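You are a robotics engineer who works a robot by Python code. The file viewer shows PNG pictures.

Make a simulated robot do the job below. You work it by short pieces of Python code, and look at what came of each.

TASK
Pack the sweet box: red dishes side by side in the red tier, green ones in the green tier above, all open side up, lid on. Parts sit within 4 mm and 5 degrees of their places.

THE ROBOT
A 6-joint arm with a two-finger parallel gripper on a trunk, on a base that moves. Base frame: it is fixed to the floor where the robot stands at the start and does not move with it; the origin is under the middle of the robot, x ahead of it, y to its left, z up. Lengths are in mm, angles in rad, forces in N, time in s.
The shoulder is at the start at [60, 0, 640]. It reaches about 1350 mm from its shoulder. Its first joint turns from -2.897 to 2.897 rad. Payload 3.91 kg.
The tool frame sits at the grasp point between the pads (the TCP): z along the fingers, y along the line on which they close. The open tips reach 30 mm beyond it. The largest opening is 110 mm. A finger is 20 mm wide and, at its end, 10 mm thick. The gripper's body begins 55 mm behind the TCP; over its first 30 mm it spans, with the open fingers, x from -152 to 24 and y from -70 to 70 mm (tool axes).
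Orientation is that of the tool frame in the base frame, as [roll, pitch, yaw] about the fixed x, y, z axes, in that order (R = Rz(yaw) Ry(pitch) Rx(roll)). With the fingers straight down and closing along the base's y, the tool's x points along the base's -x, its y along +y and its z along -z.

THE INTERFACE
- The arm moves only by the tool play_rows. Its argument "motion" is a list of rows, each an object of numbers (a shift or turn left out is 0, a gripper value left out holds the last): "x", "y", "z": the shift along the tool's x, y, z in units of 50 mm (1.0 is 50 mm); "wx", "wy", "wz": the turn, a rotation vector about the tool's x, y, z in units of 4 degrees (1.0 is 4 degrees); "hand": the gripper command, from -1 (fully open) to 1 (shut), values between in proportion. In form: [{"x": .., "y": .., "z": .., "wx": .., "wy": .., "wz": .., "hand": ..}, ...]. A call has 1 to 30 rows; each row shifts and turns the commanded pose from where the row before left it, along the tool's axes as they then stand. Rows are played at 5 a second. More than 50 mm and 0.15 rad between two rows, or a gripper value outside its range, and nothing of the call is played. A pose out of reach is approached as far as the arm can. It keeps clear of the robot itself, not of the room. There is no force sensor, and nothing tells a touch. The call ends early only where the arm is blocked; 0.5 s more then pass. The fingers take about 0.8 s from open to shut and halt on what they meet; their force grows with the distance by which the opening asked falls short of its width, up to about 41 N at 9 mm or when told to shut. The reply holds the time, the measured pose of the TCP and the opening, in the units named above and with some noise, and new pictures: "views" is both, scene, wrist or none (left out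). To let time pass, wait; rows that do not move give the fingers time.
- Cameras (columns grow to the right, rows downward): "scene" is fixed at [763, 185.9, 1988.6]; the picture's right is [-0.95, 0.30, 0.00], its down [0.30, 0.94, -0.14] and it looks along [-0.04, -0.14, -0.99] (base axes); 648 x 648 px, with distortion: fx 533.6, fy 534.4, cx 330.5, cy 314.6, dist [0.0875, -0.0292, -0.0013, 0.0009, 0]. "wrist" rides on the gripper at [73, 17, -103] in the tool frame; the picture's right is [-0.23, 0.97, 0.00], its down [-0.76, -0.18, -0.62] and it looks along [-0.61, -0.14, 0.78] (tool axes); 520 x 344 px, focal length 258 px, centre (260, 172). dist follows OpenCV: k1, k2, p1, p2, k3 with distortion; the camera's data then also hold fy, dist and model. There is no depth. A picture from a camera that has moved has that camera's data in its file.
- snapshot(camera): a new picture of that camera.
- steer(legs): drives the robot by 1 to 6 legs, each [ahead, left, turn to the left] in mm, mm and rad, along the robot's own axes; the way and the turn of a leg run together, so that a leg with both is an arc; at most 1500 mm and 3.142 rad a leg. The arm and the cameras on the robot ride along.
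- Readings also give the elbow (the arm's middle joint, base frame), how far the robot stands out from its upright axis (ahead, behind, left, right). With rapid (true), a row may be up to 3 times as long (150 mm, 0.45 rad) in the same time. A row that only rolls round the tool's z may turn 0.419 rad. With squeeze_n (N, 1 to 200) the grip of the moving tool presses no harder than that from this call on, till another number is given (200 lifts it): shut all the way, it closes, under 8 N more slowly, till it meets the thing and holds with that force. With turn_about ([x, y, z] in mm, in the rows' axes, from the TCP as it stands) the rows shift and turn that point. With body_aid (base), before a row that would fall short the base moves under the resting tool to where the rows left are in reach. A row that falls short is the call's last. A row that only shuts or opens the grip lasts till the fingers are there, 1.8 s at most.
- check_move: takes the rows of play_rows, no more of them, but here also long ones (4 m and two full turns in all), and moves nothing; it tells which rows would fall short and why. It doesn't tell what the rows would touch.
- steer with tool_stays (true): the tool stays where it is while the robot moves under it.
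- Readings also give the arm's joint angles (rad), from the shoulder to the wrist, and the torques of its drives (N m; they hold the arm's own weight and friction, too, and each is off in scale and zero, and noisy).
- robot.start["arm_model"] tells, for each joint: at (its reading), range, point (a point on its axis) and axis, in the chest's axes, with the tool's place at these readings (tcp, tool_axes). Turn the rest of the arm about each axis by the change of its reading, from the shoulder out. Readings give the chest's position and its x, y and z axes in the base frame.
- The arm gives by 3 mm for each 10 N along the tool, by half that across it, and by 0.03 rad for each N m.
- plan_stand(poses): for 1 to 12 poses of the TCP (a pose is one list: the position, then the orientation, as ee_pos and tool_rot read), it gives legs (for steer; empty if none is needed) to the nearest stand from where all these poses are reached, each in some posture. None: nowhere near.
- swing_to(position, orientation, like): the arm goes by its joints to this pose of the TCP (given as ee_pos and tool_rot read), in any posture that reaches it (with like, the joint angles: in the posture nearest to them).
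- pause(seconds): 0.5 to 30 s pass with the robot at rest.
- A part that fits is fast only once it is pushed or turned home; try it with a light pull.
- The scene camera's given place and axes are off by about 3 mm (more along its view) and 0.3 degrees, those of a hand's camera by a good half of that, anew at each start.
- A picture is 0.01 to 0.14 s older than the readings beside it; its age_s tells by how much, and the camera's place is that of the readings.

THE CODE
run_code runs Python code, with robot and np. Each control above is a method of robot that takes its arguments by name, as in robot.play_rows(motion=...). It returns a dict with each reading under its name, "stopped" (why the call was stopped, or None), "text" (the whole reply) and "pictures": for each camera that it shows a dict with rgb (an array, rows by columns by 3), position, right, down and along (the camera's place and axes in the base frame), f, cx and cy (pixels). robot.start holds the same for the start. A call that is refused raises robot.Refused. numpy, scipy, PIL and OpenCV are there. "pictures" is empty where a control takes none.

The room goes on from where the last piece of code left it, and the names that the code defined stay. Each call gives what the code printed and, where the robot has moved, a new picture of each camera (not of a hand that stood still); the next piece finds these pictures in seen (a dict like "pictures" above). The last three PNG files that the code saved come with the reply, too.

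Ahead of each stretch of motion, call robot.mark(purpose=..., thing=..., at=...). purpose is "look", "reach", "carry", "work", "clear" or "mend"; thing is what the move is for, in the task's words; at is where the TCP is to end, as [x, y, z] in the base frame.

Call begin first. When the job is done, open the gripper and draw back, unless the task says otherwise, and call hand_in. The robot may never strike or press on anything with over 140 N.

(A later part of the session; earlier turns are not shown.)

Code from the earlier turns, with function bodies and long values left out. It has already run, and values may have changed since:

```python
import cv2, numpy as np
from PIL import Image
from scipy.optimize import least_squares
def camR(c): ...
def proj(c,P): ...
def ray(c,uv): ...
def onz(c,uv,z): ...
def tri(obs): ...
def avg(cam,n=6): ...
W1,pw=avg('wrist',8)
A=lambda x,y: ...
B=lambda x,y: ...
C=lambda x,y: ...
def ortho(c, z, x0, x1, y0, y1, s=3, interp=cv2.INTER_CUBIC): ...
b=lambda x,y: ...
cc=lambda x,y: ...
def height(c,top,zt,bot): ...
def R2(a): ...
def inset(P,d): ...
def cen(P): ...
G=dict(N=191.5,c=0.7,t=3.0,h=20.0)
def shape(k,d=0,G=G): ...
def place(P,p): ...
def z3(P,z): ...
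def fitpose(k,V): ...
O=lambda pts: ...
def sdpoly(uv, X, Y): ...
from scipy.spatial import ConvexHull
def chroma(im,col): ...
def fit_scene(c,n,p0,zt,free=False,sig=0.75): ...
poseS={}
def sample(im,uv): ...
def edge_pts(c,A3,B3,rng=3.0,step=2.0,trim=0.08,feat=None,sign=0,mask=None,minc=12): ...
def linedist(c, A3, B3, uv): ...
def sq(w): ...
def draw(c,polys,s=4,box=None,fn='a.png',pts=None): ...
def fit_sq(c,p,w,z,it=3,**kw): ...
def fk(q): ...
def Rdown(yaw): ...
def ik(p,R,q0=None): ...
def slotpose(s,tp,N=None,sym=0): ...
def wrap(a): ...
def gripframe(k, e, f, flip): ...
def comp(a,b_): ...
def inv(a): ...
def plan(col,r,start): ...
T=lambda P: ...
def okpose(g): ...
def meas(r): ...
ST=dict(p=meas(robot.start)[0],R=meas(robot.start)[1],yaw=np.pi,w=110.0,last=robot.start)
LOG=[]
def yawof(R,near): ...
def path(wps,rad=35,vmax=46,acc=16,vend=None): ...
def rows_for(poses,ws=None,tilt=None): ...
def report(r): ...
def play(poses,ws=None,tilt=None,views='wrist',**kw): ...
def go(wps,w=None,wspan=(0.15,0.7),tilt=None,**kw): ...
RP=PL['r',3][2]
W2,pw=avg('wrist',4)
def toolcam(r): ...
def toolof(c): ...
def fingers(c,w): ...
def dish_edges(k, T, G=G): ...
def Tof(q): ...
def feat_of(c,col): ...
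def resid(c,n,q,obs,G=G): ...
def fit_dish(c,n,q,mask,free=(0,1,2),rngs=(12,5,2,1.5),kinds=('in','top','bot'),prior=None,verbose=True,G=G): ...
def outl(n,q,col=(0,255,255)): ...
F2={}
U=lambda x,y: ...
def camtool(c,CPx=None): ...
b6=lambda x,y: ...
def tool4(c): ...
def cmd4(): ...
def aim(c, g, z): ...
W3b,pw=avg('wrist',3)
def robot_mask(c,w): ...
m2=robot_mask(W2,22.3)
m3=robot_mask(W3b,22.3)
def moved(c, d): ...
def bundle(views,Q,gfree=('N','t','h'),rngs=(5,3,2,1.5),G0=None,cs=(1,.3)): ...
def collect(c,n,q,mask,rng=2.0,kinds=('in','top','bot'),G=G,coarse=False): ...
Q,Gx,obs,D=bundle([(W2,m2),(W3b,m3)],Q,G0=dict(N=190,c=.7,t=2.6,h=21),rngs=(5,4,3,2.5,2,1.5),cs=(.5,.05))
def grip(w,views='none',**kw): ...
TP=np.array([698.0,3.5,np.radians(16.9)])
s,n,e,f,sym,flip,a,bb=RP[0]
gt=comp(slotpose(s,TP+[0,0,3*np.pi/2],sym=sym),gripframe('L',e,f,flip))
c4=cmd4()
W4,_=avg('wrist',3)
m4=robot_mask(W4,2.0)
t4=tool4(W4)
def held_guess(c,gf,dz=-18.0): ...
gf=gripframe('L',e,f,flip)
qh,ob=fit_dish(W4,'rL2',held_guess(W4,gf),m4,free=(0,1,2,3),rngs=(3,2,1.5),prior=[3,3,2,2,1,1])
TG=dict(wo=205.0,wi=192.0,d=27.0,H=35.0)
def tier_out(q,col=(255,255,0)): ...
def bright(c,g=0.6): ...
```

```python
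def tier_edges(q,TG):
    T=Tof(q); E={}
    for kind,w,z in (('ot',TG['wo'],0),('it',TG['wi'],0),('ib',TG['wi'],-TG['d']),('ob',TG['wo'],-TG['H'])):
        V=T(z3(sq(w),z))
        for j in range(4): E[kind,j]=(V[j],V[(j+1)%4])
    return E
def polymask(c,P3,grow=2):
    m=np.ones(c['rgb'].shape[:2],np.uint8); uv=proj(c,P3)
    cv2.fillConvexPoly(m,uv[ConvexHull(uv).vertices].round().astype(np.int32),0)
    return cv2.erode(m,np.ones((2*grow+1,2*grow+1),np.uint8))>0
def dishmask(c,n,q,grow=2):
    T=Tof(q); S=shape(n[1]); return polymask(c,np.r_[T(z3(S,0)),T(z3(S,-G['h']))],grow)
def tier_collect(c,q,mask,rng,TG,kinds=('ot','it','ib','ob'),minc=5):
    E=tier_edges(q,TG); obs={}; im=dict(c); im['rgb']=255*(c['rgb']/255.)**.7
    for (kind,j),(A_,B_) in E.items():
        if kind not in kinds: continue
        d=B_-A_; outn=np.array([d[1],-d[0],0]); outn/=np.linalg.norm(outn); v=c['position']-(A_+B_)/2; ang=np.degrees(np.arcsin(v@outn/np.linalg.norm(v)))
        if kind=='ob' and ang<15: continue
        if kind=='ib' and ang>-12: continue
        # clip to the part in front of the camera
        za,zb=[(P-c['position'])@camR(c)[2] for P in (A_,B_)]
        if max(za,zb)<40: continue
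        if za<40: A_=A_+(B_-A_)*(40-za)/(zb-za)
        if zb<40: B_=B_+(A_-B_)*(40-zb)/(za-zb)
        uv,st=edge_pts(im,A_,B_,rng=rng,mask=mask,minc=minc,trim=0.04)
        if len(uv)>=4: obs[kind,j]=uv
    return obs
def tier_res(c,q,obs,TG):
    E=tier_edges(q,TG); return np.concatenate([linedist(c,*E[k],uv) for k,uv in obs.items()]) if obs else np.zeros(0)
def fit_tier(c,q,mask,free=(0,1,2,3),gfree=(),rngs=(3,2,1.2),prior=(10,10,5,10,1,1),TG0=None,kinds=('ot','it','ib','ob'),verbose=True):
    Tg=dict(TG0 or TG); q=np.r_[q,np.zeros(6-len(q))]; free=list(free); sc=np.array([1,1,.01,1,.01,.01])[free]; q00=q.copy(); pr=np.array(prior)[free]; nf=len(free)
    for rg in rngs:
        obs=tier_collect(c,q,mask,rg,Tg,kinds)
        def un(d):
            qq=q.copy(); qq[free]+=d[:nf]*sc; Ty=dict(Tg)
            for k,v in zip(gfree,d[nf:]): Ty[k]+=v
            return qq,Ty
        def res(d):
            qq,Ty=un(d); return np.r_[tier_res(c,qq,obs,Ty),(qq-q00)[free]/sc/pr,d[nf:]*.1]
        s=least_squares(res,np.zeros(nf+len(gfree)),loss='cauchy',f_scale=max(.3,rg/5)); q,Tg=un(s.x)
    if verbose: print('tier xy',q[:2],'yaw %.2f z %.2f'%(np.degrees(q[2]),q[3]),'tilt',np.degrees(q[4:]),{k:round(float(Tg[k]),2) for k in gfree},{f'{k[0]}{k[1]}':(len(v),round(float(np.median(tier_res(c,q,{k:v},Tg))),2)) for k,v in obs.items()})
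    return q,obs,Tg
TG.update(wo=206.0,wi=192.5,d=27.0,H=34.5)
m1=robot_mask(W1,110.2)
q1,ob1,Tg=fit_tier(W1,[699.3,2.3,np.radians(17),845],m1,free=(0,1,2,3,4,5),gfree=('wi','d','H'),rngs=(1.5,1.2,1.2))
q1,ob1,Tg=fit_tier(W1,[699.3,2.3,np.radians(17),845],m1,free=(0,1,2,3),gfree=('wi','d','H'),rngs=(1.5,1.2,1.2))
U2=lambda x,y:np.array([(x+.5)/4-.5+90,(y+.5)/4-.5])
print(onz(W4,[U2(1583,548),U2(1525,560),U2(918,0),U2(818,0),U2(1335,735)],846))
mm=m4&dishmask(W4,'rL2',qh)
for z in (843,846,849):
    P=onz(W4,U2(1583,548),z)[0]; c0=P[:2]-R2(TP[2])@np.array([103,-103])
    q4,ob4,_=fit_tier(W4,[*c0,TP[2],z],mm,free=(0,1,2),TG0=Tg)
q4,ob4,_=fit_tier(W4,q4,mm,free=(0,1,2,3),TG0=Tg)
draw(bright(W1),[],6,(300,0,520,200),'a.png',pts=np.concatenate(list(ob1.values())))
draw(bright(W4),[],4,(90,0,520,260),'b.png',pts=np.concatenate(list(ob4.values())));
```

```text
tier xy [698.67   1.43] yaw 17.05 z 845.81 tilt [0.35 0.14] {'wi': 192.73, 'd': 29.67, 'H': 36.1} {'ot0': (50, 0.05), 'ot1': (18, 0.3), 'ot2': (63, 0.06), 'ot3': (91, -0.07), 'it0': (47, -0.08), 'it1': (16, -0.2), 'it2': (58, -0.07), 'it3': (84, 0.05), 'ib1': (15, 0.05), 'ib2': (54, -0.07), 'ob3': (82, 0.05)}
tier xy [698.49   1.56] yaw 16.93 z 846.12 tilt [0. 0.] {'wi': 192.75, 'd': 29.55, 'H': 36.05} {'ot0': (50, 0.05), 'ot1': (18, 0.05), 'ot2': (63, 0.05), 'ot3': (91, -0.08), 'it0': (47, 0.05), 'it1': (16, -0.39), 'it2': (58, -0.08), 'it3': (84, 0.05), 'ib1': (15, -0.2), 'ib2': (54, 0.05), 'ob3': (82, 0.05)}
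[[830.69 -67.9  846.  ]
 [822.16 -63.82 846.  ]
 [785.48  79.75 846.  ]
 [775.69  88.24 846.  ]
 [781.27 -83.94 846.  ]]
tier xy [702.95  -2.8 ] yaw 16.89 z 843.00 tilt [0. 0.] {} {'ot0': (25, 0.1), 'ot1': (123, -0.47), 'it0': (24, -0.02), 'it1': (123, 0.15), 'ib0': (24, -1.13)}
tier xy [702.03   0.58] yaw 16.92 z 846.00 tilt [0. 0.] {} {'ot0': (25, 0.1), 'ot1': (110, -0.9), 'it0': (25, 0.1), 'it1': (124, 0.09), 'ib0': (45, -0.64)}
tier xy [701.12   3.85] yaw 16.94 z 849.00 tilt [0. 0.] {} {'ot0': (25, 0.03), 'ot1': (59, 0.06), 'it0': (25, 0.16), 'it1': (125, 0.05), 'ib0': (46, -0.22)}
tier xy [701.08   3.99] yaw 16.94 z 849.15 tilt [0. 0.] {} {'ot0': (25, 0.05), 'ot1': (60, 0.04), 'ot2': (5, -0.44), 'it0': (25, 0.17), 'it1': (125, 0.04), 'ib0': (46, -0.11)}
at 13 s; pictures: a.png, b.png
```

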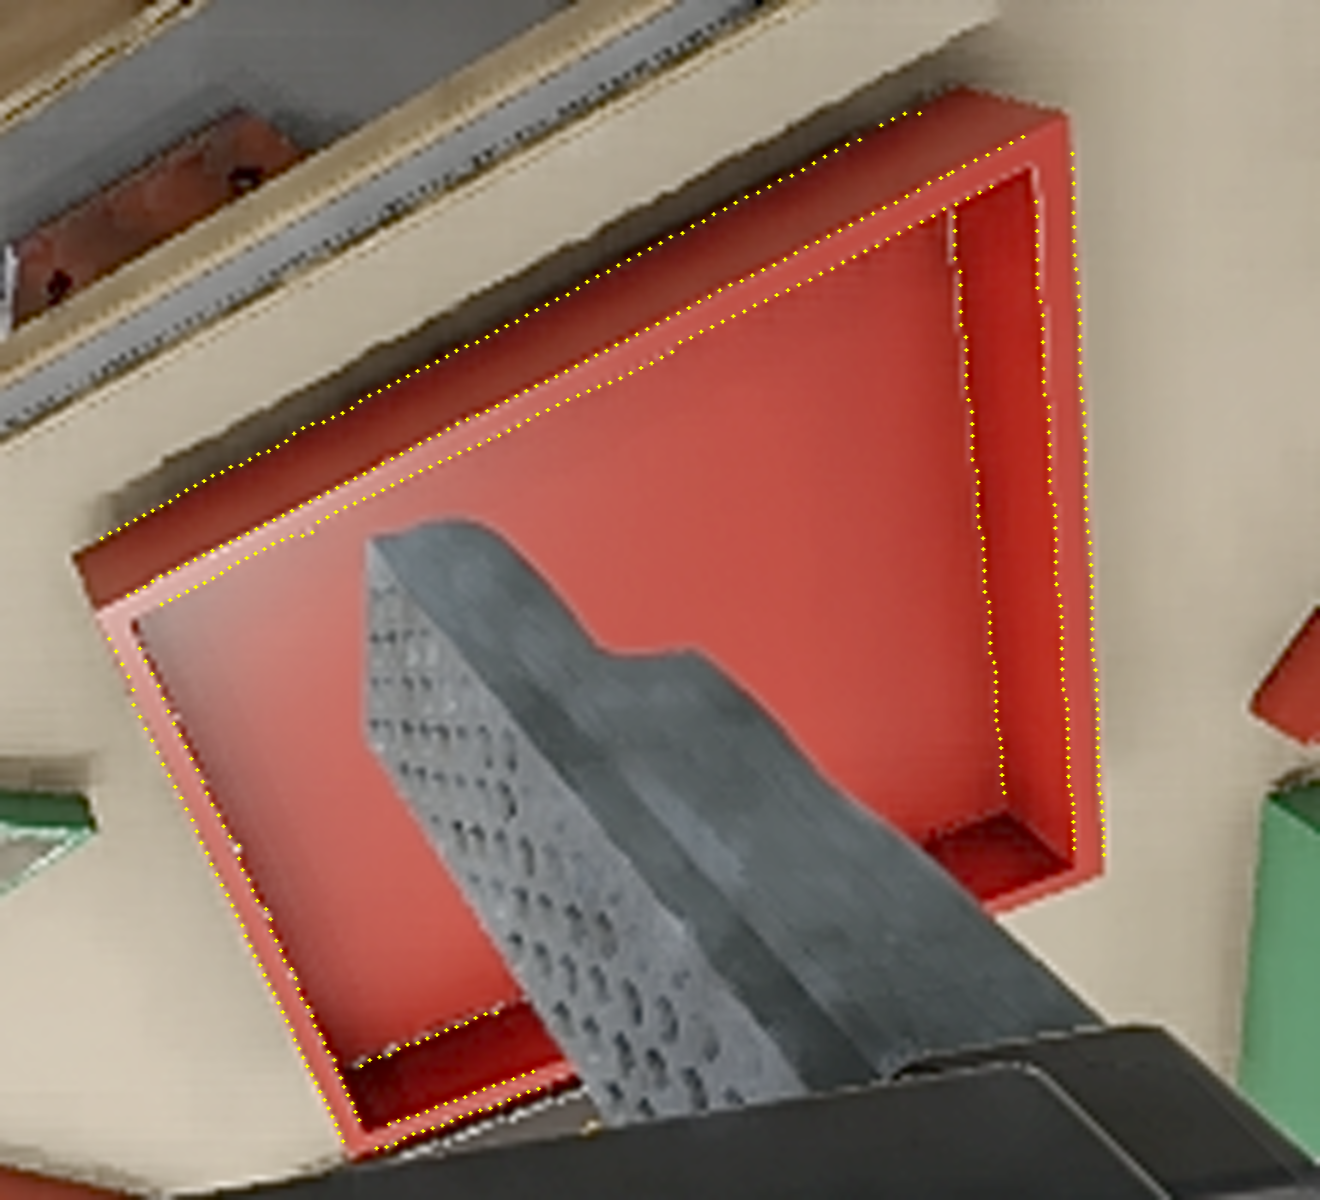

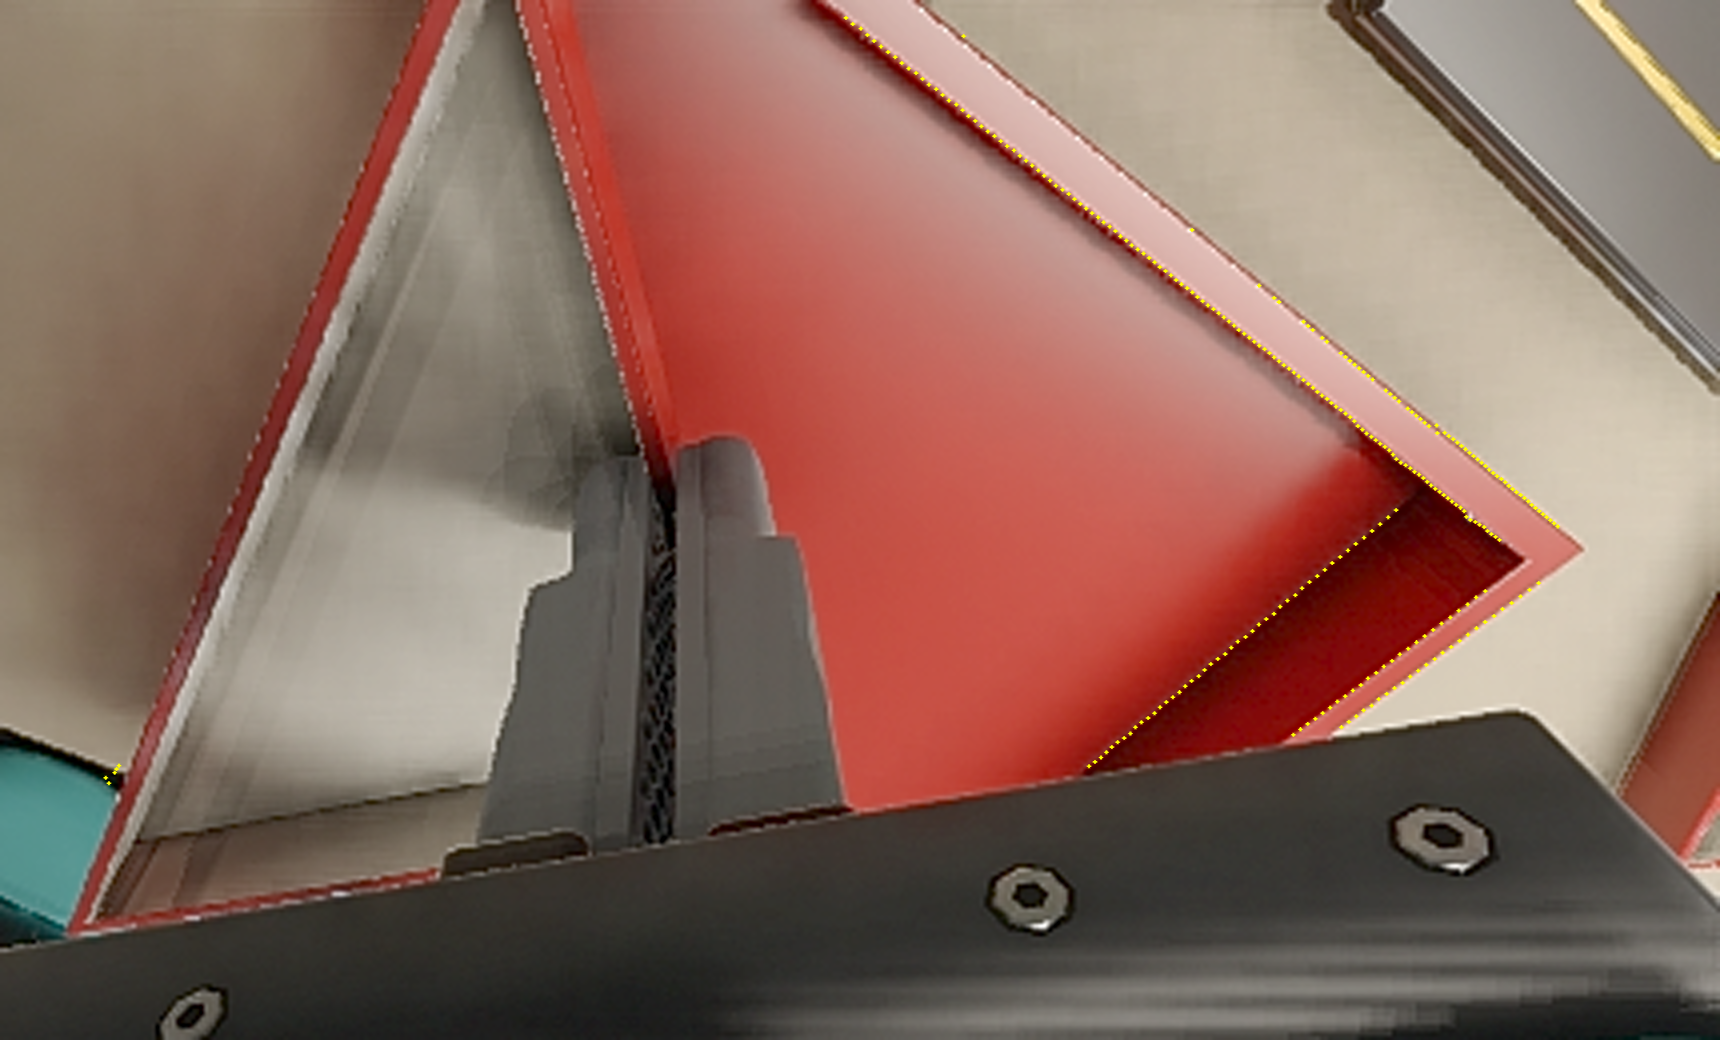

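```python
TG.update(wi=192.7,d=29.5,H=36.0)
def aim_piece(c,qh,want,zwant):
    # commanded pose that takes the held piece from qh to want
    t=tool4(c); rel=comp(inv(qh[:3]),np.r_[t[:2],t[3]]); g=comp(np.array(want),rel); return aim(c,g,t[2]+zwant-qh[3])
ROT={'r':3}
tp=q4[:3]+[0,0,3*np.pi/2]
want=slotpose('L1',tp); want[:2]+=R2(tp[2])@[2.5,0]
tg=aim_piece(W4,qh,want,846); print(want,qh,cmd4(),tg)
r=go([(tg[0],tg[1],886,tg[3]),tg],rad=8,vmax=20,acc=10)
W5=r['pictures']['wrist']; m5=robot_mask(W5,2.0); print(tool4(W5))
def carry_est(c_old,q_old,c_new):
    t0,t1=tool4(c_old),tool4(c_new); rel=comp(inv(np.r_[t0[:2],t0[3]]),q_old[:3]); return np.r_[comp(np.r_[t1[:2],t1[3]],rel),q_old[3]+t1[2]-t0[2]]
qh5,ob=fit_dish(W5,'rL2',carry_est(W4,qh,W5),m5,free=(0,1,2,3),rngs=(2,1.5),prior=[3,3,2,1,1,1])
q5,ob5,_=fit_tier(W5,q4,m5&dishmask(W5,'rL2',qh5,1),free=(0,1,2,3),rngs=(3,2,1.2))
draw(bright(W5),outl('rL2',qh5)+tier_out(q5),4,(60,0,520,260),'a.png',pts=np.concatenate(list(ob5.values())+list(ob.values())))
draw(bright(W5),[],4,(60,0,520,260),'b.png');
```

```text
[683.35  62.19   3.44] [681.29  65.91   3.44 886.52   0.     0.  ] [722.43  53.45 902.     1.08] [724.42  49.47 861.48   1.07]
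t 13.9 pos [723.1  50.2 864. ] err [-1.32  0.73  2.52] rot err deg [-0.07 -0.    0.16] w 1.9 stopped None tq [1.65, -33.18, -1.09, -21.13, 0.3, 0.01, -0.27]
[725.13  48.92 864.88   1.08]
rL2 xy [683.15  60.61] yaw 196.84 z 847.02 tilt [0. 0.] mad 0.18 {'in0': 136, 'top0': 24, 'in2': 46}
tier xy [701.38   3.52] yaw 16.86 z 849.73 tilt [0. 0.] {} {'ot0': (10, 0.06), 'ot1': (130, -0.02), 'ot2': (111, 0.01), 'it0': (6, 0.18), 'it1': (160, 0.04), 'it2': (10, -0.21), 'ib0': (20, -0.07)}
at 14 s; pictures: scene, wrist, a.png, b.png
```

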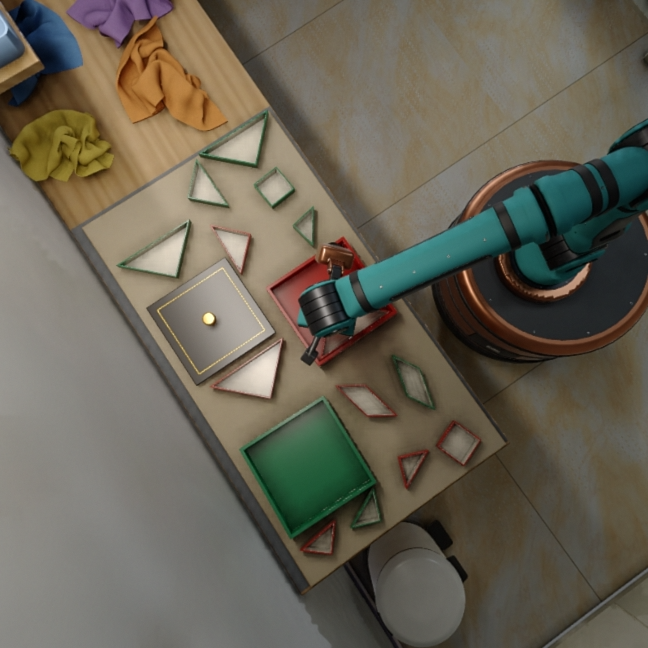

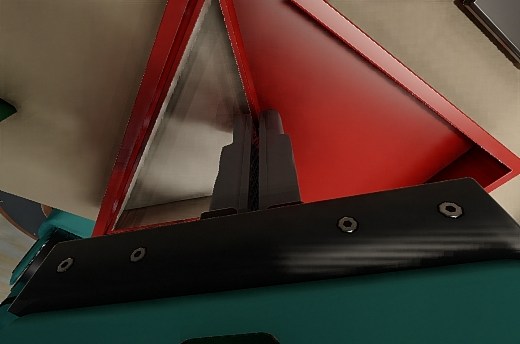

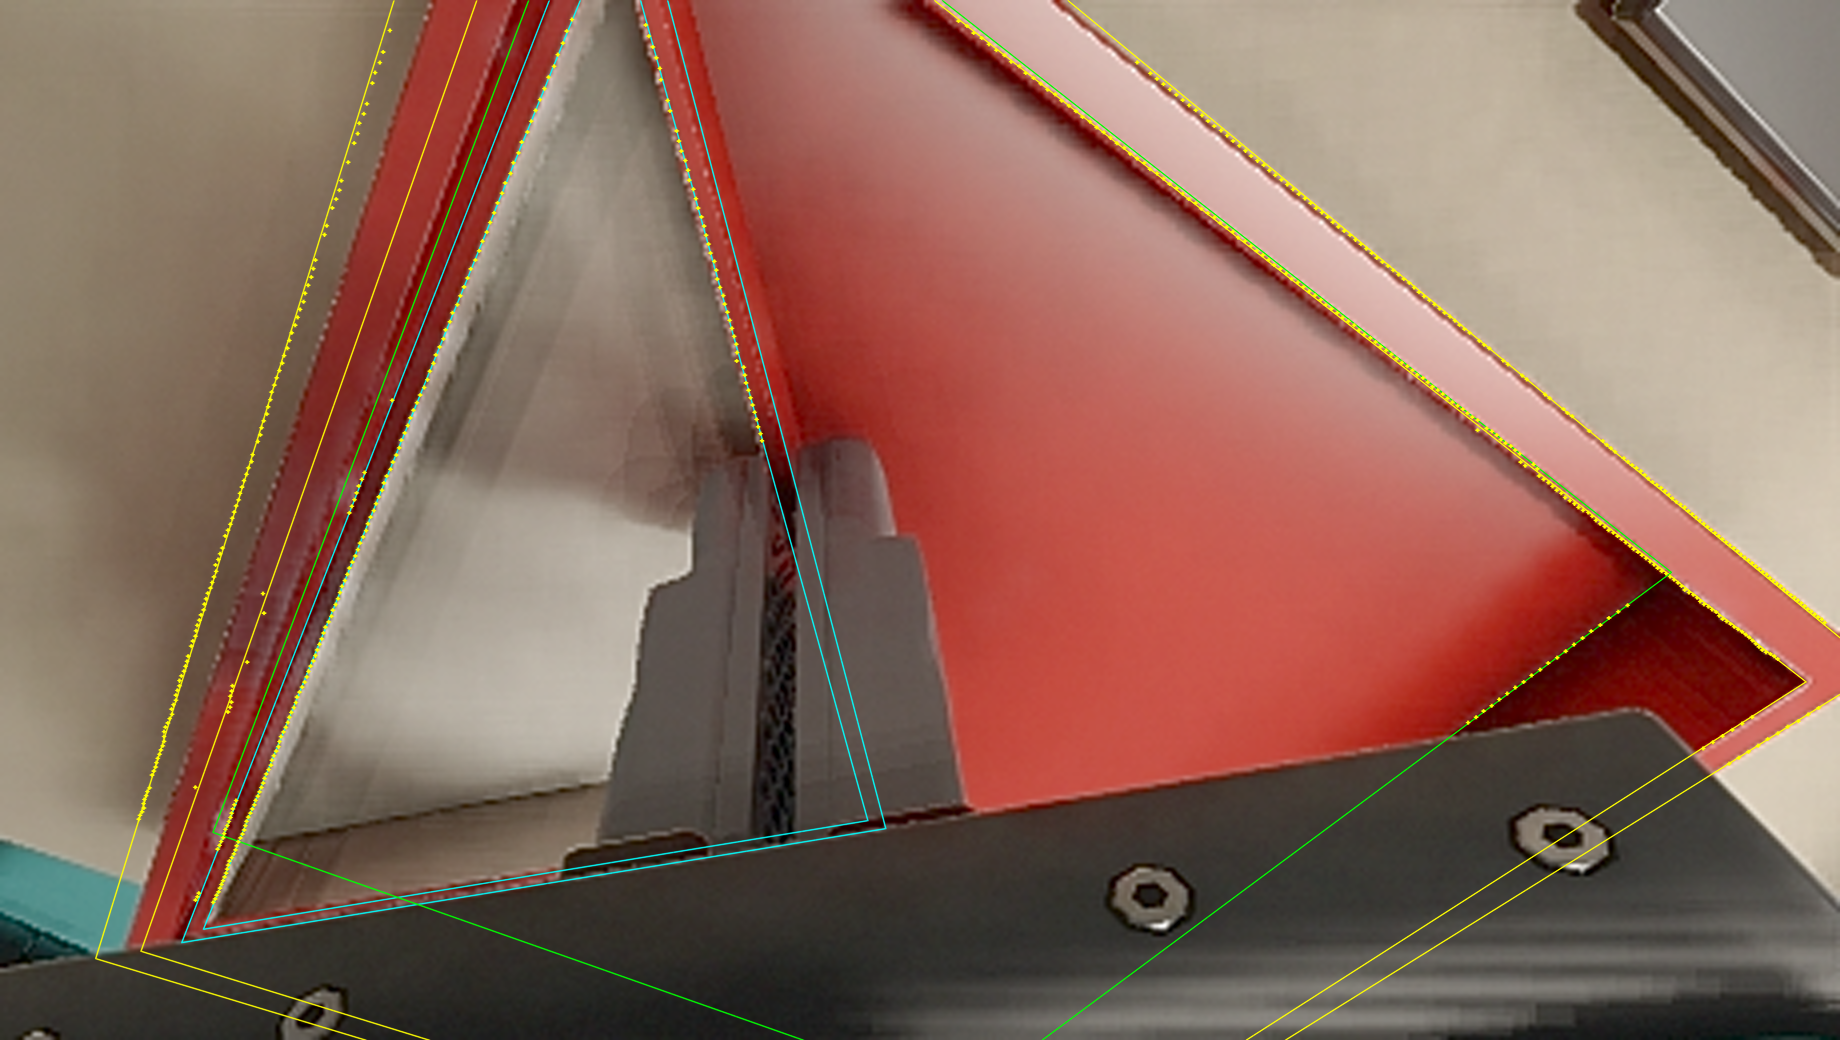

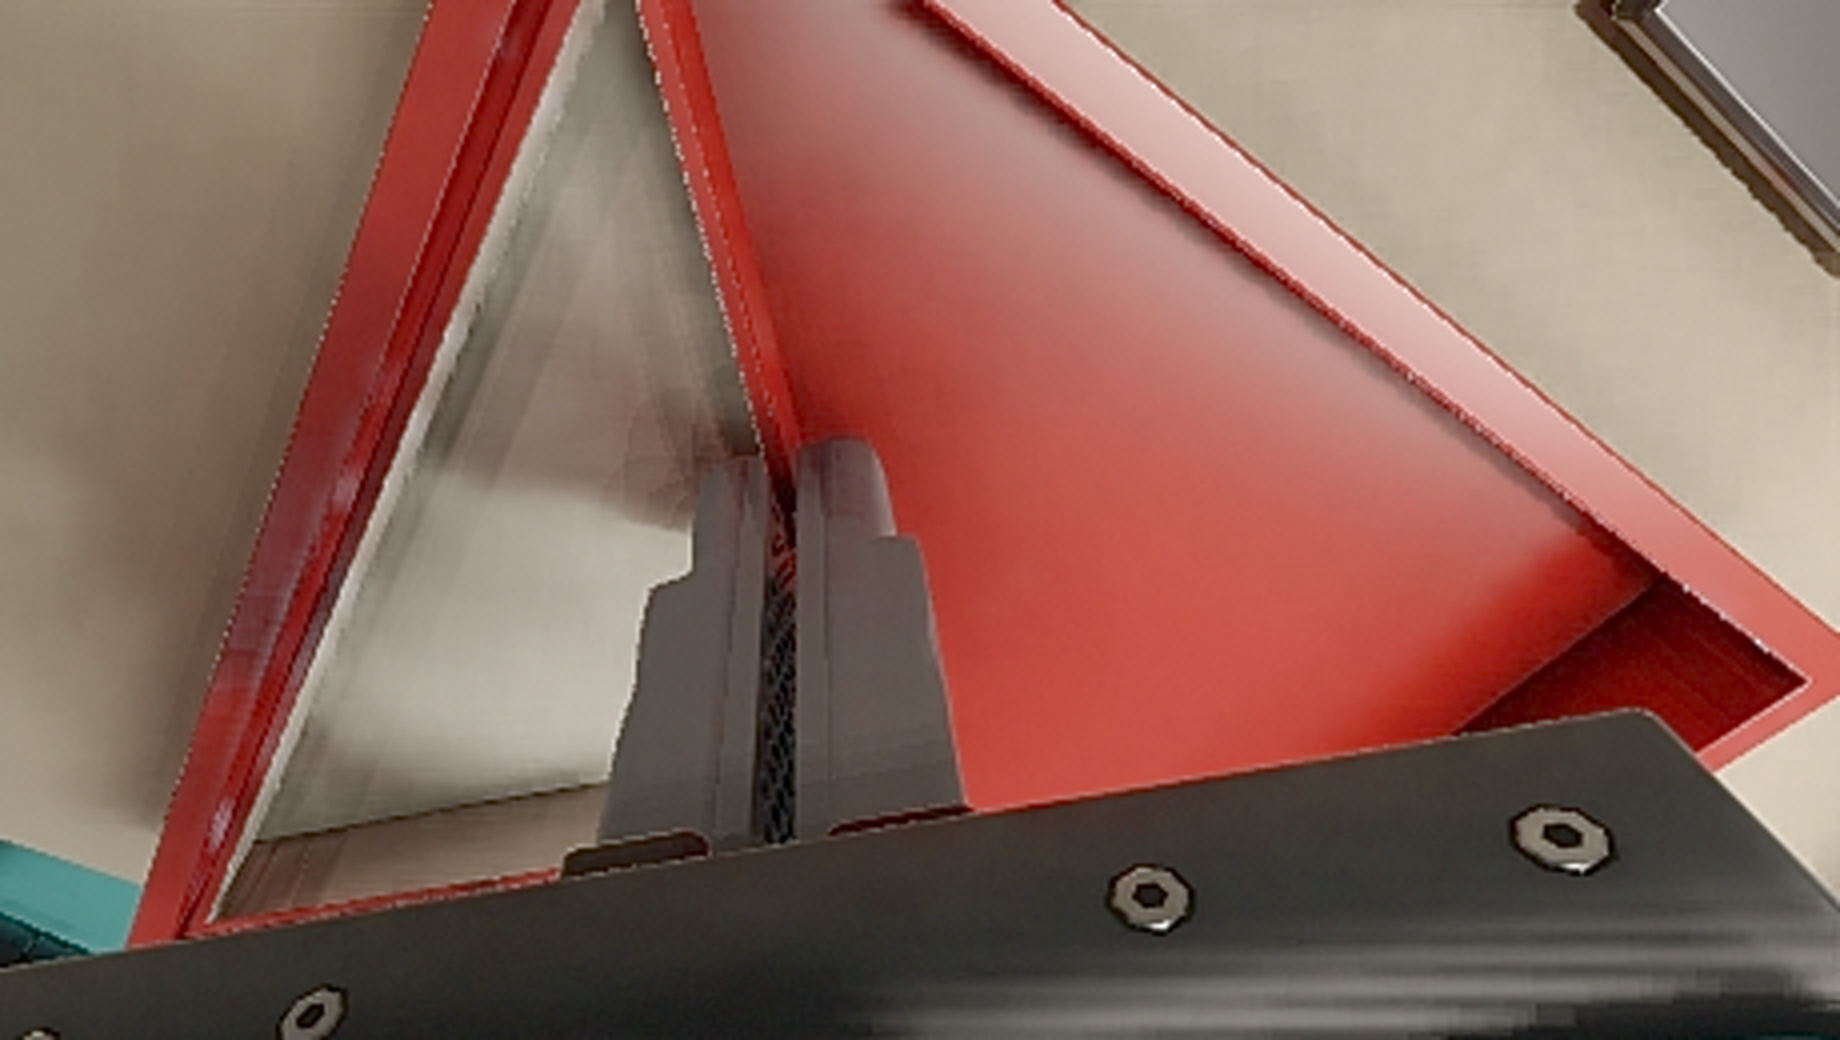

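```python
def tier_collect(c,q,mask,rng,TG,kinds=('ot','it','ib','ob'),minc=5):
    E=tier_edges(q,TG); obs={}; im=dict(c); im['rgb']=255*(c['rgb']/255.)**.7
    ch=chroma(c['rgb'],TG.get('col','r'))
    for (kind,j),(A_,B_) in E.items():
        if kind not in kinds: continue
        d=B_-A_; outn=np.array([d[1],-d[0],0]); outn/=np.linalg.norm(outn); v=c['position']-(A_+B_)/2; ang=np.degrees(np.arcsin(v@outn/np.linalg.norm(v)))
        if kind=='ob' and ang<15: continue
        if kind=='ib' and ang>-12: continue
        za,zb=[(P-c['position'])@camR(c)[2] for P in (A_,B_)]
        if max(za,zb)<40: continue
        if za<40: A_=A_+(B_-A_)*(40-za)/(zb-za)
        if zb<40: B_=B_+(A_-B_)*(40-zb)/(za-zb)
        if rng>3.5:
            if not ((kind=='ot' and ang<5) or kind=='ob'): continue
            uv,st=edge_pts(c,A_,B_,rng=rng,feat=-ch*100,sign=1,mask=mask,minc=6,trim=0.04)
        else: uv,st=edge_pts(im,A_,B_,rng=rng,mask=mask,minc=minc,trim=0.04)
        if len(uv)>=4: obs[kind,j]=uv
    return obs
W5,_=avg('wrist',3)
mm=m5&dishmask(W5,'rL2',qh5,1)
q5,ob5,_=fit_tier(W5,q4,mm,free=(0,1,2,3),rngs=(12,6,2,1.2))
q5b,ob5b,Tg=fit_tier(W5,q5,mm,free=(0,1,2,3,4,5),gfree=('wi','d'),rngs=(1.5,1.2))
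def clear_tier(n,q,qt):
    V=(place(shape(n[1]),q)-qt[:2])@R2(qt[2]); return V
print(clear_tier('rL2',qh5,q5),TG['wi']/2); print(clear_tier('rL2',qh5,q5b))
draw(bright(W5),outl('rL2',qh5)+tier_out(q5),7,(80,0,300,250),'a.png',pts=np.concatenate(list(ob5.values())));
```

```text
tier xy [702.14   1.35] yaw 17.11 z 844.04 tilt [0. 0.] {} {'ot0': (11, 0.01), 'ot1': (58, 0.03), 'ot2': (152, 0.02), 'it1': (115, -0.05), 'it2': (139, -0.22), 'ib0': (12, -0.29)}
tier xy [702.28   0.99] yaw 17.06 z 844.76 tilt [0.65 0.1 ] {'wi': 192.6, 'd': 29.49} {'ot0': (11, 0.01), 'ot1': (129, -0.01), 'ot2': (148, 0.01), 'it1': (154, -0.02), 'it2': (134, -0.02), 'ib0': (12, 0.02)}
[[ 92.74  92.76]
 [-93.87  93.64]
 [ -1.    -0.11]] 96.35
[[ 92.63  93.22]
 [-93.99  93.93]
 [ -1.03   0.27]]
at 14 s; pictures: a.png
```

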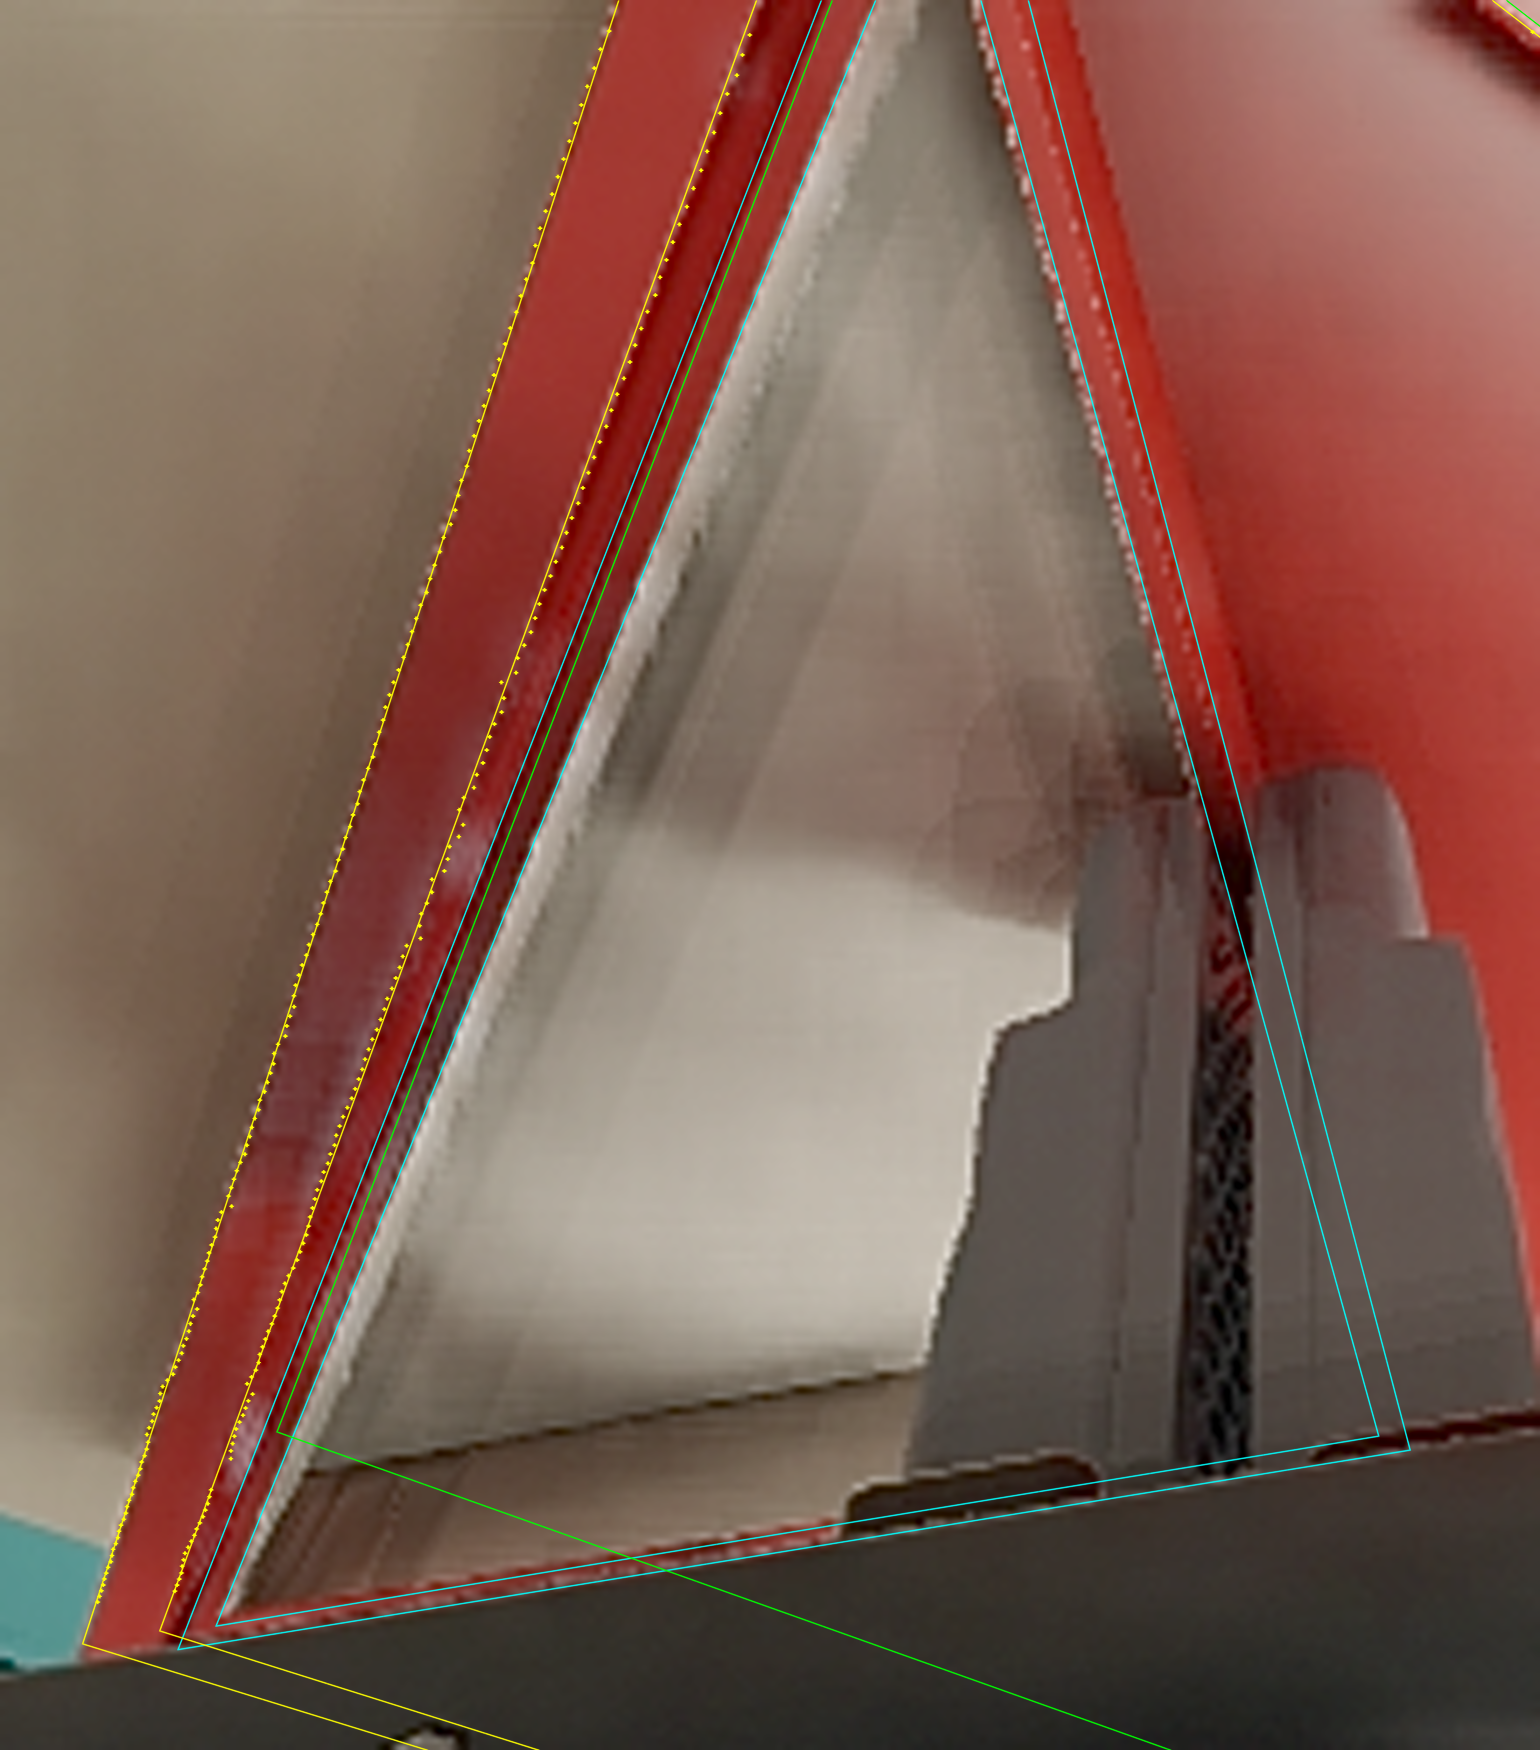

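```python
def robot_mask(c,w):
    p,R=toolof(c); T=lambda P:np.array(P,float)@R.T+p
    m=np.ones((344,520),np.uint8)
    for sg in (1,-1):
        y0=sg*(w/2+0.3)
        for th,za,zb in ((11.5,30.5,0),(16.5,10,-30),(19,-15,-42),(21,-40,-56)):
            P=[(x,y,z) for x in (-10.5,10.5) for y in (y0,y0+sg*th) for z in (za,zb)]
            uv=proj(c,T(P)); cv2.fillConvexPoly(m,uv[ConvexHull(uv).vertices].round().astype(np.int32),0)
    m=cv2.erode(m,np.ones((5,5),np.uint8))
    cv2.fillPoly(m,[np.array([(0,324),(56,240),(469,175),(520,222),(520,344),(0,344)])],0)
    return m>0
m5=robot_mask(W5,2.0)
for fr in [(0,1,2,3),(0,1,2,3,4,5)]:
    qq,ob=fit_dish(W5,'rL2',qh5,m5,free=fr,rngs=(2.5,2,1.5),kinds=('in',),prior=[5,5,2,5,1,1]); print({k:round(float(np.median(resid(W5,'rL2',qq,{k:v}))),2) for k,v in ob.items()}); print(clear_tier('rL2',qq,q5))
qq,ob=fit_dish(W3b,'rL2',Q['rL2'],robot_mask(W3b,22.3),free=(0,1,2,3),rngs=(3,2,1.5),kinds=('in',)); print(tool4(W3b), comp(inv(tool4(W3b)[[0,1,3]]),qq[:3]))
qh5,ob=fit_dish(W5,'rL2',qh5,m5,free=(0,1,2,3),rngs=(2.5,2,1.5),kinds=('in',),prior=[5,5,2,5,1,1]); print(tool4(W5), comp(inv(tool4(W5)[[0,1,3]]),qh5[:3]), inv(gf))
draw(bright(W5),outl('rL2',qh5),10,(80,170,300,250),'a.png',pts=np.concatenate(list(ob.values())));
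draw(bright(W3b),outl('rL2',qq),10,(80,170,300,250),'b.png');
```

```text
rL2 xy [683.16  60.61] yaw 196.85 z 847.02 tilt [0. 0.] mad 0.18 {'in0': 136, 'in2': 47}
{('in', 0): 0.0, ('in', 2): 0.0}
[[ 92.74  92.77]
 [-93.88  93.61]
 [ -0.99  -0.12]]
rL2 xy [683.15  60.6 ] yaw 196.85 z 847.02 tilt [0.01 0.  ] mad 0.18 {'in0': 136, 'in2': 47}
{('in', 0): 0.0, ('in', 2): 0.01}
[[ 92.74  92.77]
 [-93.88  93.61]
 [ -0.99  -0.12]]
rL2 xy [1046.17 -331.88] yaw 15.89 z 836.13 tilt [0. 0.] mad 0.19 {'in0': 135, 'in1': 3, 'in2': 115}
[1004.28 -320.08  854.16    4.21] [-9.93 42.38 -3.93]
rL2 xy [683.16  60.61] yaw 196.85 z 847.02 tilt [0. 0.] mad 0.18 {'in0': 136, 'in2': 47}
[725.13  48.92 864.88   1.08] [-9.47 42.53  2.36] [-10.79  42.81   2.36]
at 14 s; pictures: none, as the robot has not moved
```

```python
def collect(c,n,q,mask,rng=2.0,kinds=('in','top','bot'),G=G,coarse=False):
    E=dish_edges(n[1],Tof(q),G); F=feat_of(c,n[0]) if not coarse else -chroma(c['rgb'],n[0])*120; obs={}
    for (kind,j),(A_,B_) in E.items():
        if kind not in kinds: continue
        At,Bt=E['top',j]; d=Bt-At; outn=np.array([d[1],-d[0],0]); outn/=np.linalg.norm(outn); v=c['position']-(At+Bt)/2; ang=np.degrees(np.arcsin(v@outn/np.linalg.norm(v)))
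        if kind=='top' and ang>8: continue
        if kind=='bot' and ang<20: continue
        if min((A_-c['position'])@camR(c)[2],(B_-c['position'])@camR(c)[2])<20: continue
        uv,st=edge_pts(c,A_,B_,rng=rng,feat=F,sign=(-1 if kind=='in' else 1),mask=mask,minc=4 if (kind=='in' and not coarse) else 10,trim=0.05)
        if len(uv)>=3: obs[kind,j]=uv
    return obs
for fr in [(0,1,2,3,4,5),(0,1,2,3)]:
    qq,ob=fit_dish(W5,'rL2',qh5,m5,free=fr,rngs=(3,2,1.5),kinds=('in',),prior=[5,5,2,5,1,1]); print({k:round(float(np.median(resid(W5,'rL2',qq,{k:v}))),2) for k,v in ob.items()}); print(clear_tier('rL2',qq,q5))
o1=draw(bright(W5),outl('rL2',qq),7,(80,170,300,250),None,pts=np.concatenate(list(ob.values())))
o2=draw(bright(W5),[],7,(80,170,300,250),None);o3=draw(bright(W3b),[],7,(80,170,300,250),None)
Image.fromarray(np.vstack([o1,o2,o3])).save('a.png')
```

```text
rL2 xy [683.15  60.61] yaw 196.85 z 847.02 tilt [0.02 0.01] mad 0.18 {'in0': 136, 'in2': 48}
{('in', 0): -0.0, ('in', 2): -0.0}
[[ 92.74  92.77]
 [-93.88  93.61]
 [ -0.99  -0.12]]
rL2 xy [683.15  60.61] yaw 196.85 z 847.02 tilt [0. 0.] mad 0.18 {'in0': 136, 'in2': 48}
{('in', 0): 0.0, ('in', 2): -0.0}
[[ 92.74  92.77]
 [-93.88  93.61]
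 [ -0.99  -0.12]]
at 14 s; pictures: a.png
```

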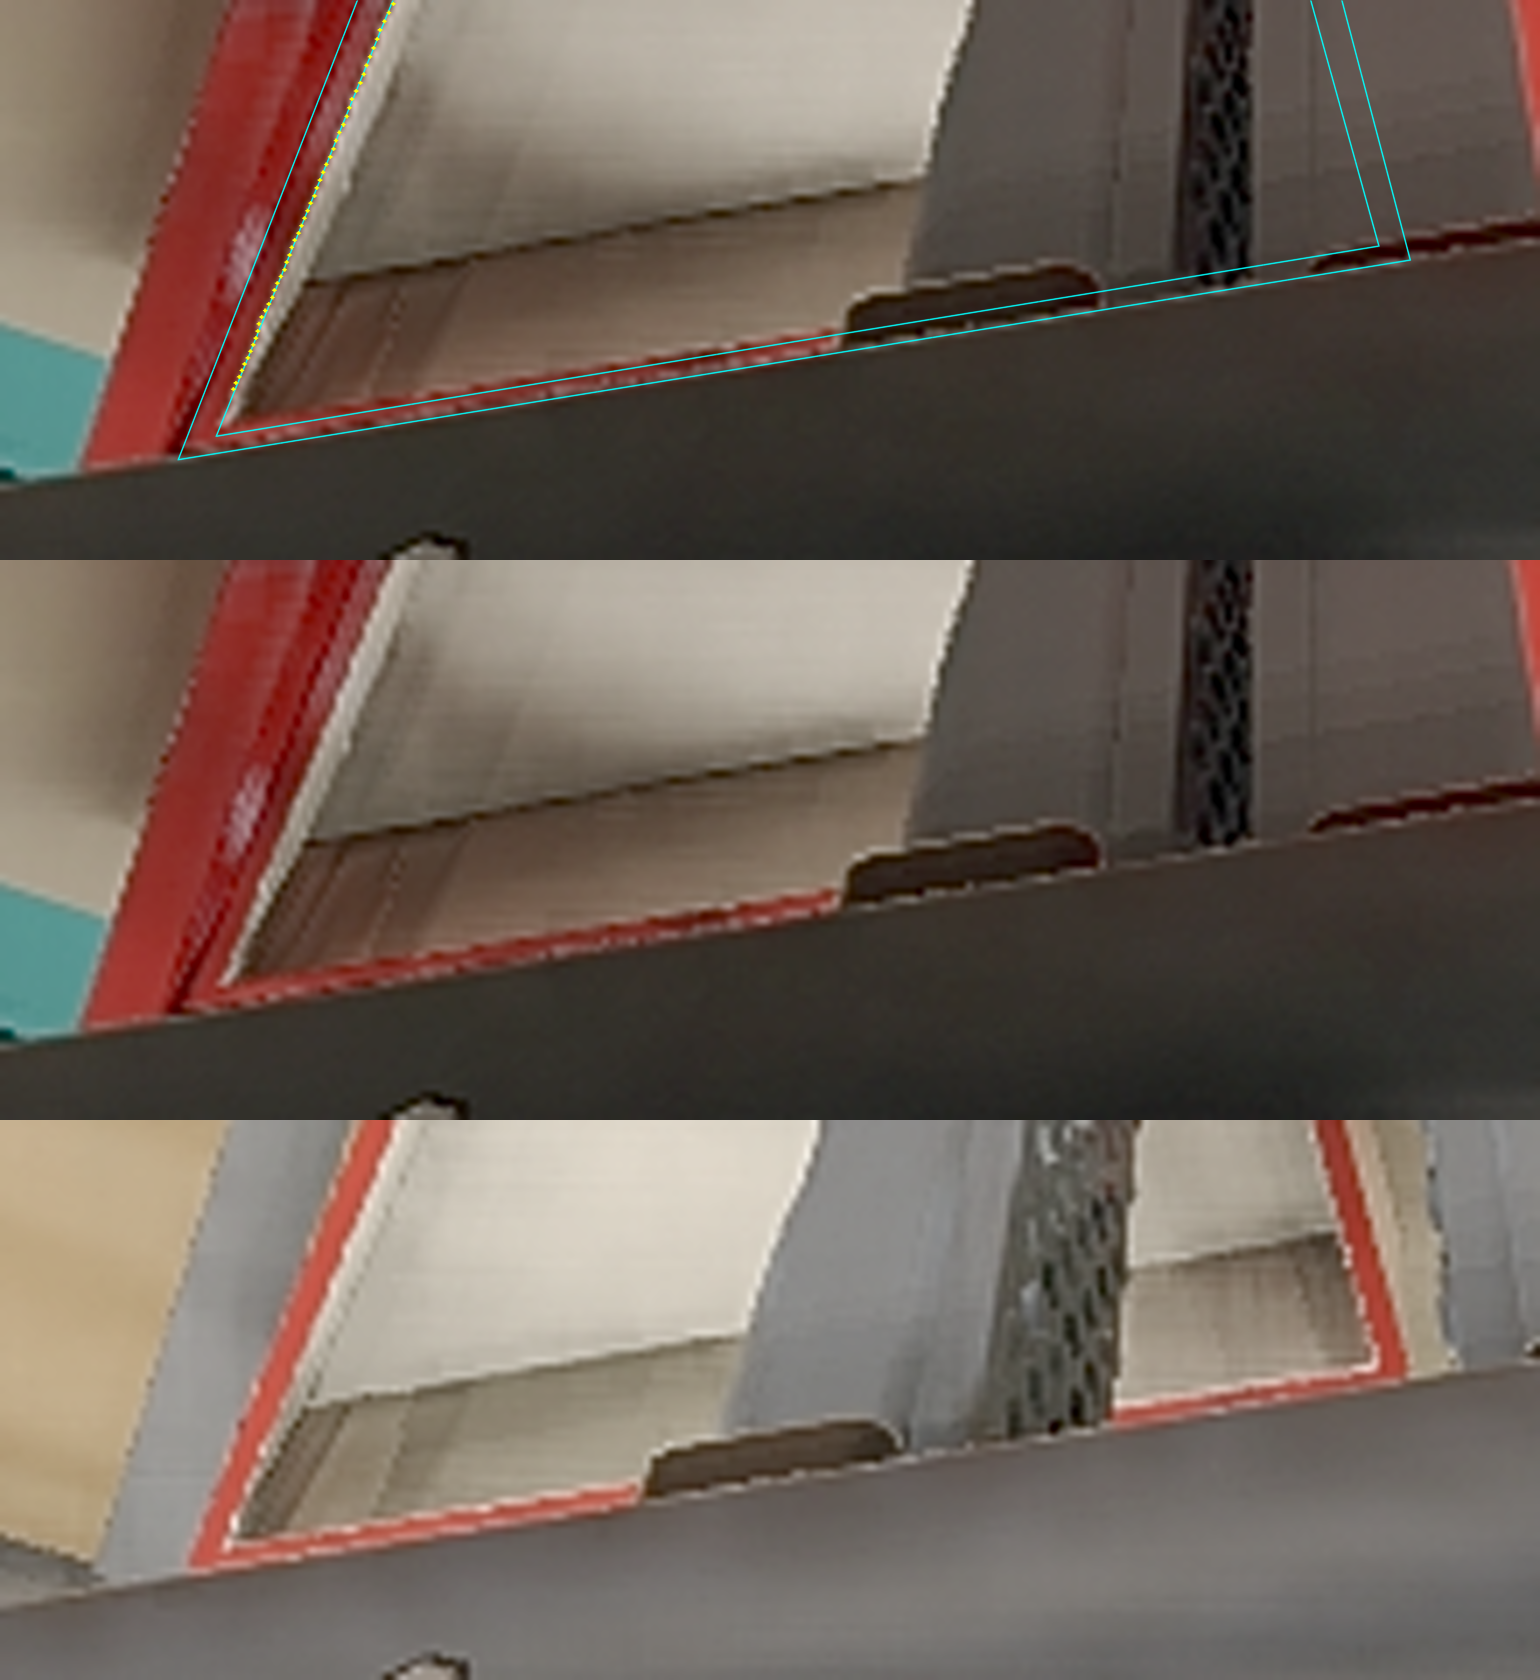

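```python
def robot_mask(c,w):
    p,R=toolof(c); T=lambda P:np.array(P,float)@R.T+p
    m=np.ones((344,520),np.uint8)
    for sg in (1,-1):
        y0=sg*(w/2+0.3)
        for th,za,zb in ((11.5,30.5,0),(16.5,10,-30),(19,-15,-42),(21,-40,-56)):
            P=[(x,y,z) for x in (-10.5,10.5) for y in (y0,y0+sg*th) for z in (za,zb)]
            uv=proj(c,T(P)); cv2.fillConvexPoly(m,uv[ConvexHull(uv).vertices].round().astype(np.int32),0)
    m=cv2.erode(m,np.ones((5,5),np.uint8))
    cv2.fillPoly(m,[np.array([(0,325),(56,242),(469,177),(520,222),(520,344),(0,344)])],0)
    return m>0
m5=robot_mask(W5,2.0)
for fr in [(0,1,2,3,4,5),(0,1,2,3)]:
    qq,ob=fit_dish(W5,'rL2',qh5,m5,free=fr,rngs=(3,2,1.5),kinds=('in',),prior=[5,5,2,5,1,1]); print({k:round(float(np.median(resid(W5,'rL2',qq,{k:v}))),2) for k,v in ob.items()}); print(clear_tier('rL2',qq,q5))
q3,ob=fit_dish(W3b,'rL2',Q['rL2'],robot_mask(W3b,22.3),free=(0,1,2,3,4,5),rngs=(3,2,1.5),kinds=('in',)); print(tool4(W3b), comp(inv(tool4(W3b)[[0,1,3]]),q3[:3]))
for c in (W1,W2,W3b,W4,W5): print(np.degrees(toolof(c)[1][:2,2]))
```

```text
rL2 xy [683.16  60.66] yaw 196.81 z 846.63 tilt [-0.   -0.48] mad 0.18 {'in0': 135, 'in1': 35, 'in2': 48}
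{('in', 0): 0.0, ('in', 1): -0.0, ('in', 2): -0.0}
[[ 92.78  92.75]
 [-93.84  93.73]
 [ -1.02  -0.07]]
rL2 xy [683.04  60.68] yaw 196.85 z 846.07 tilt [0. 0.] mad 0.18 {'in0': 135, 'in1': 35, 'in2': 48}
{('in', 0): -0.0, ('in', 1): 0.01, ('in', 2): -0.0}
[[ 92.65  92.87]
 [-93.97  93.72]
 [ -1.09  -0.02]]
rL2 xy [1045.83 -331.69] yaw 15.65 z 838.18 tilt [-2.64  1.57] mad 0.18 {'in0': 135, 'in1': 38, 'in2': 115}
[1004.28 -320.08  854.16    4.21] [-9.93 41.99 -3.93]
[-0.03 -0.03]
[0.25 0.02]
[0.08 0.09]
[-0.15 -0.02]
[-0.12 -0.09]
at 14 s; pictures: none, as the robot has not moved
```

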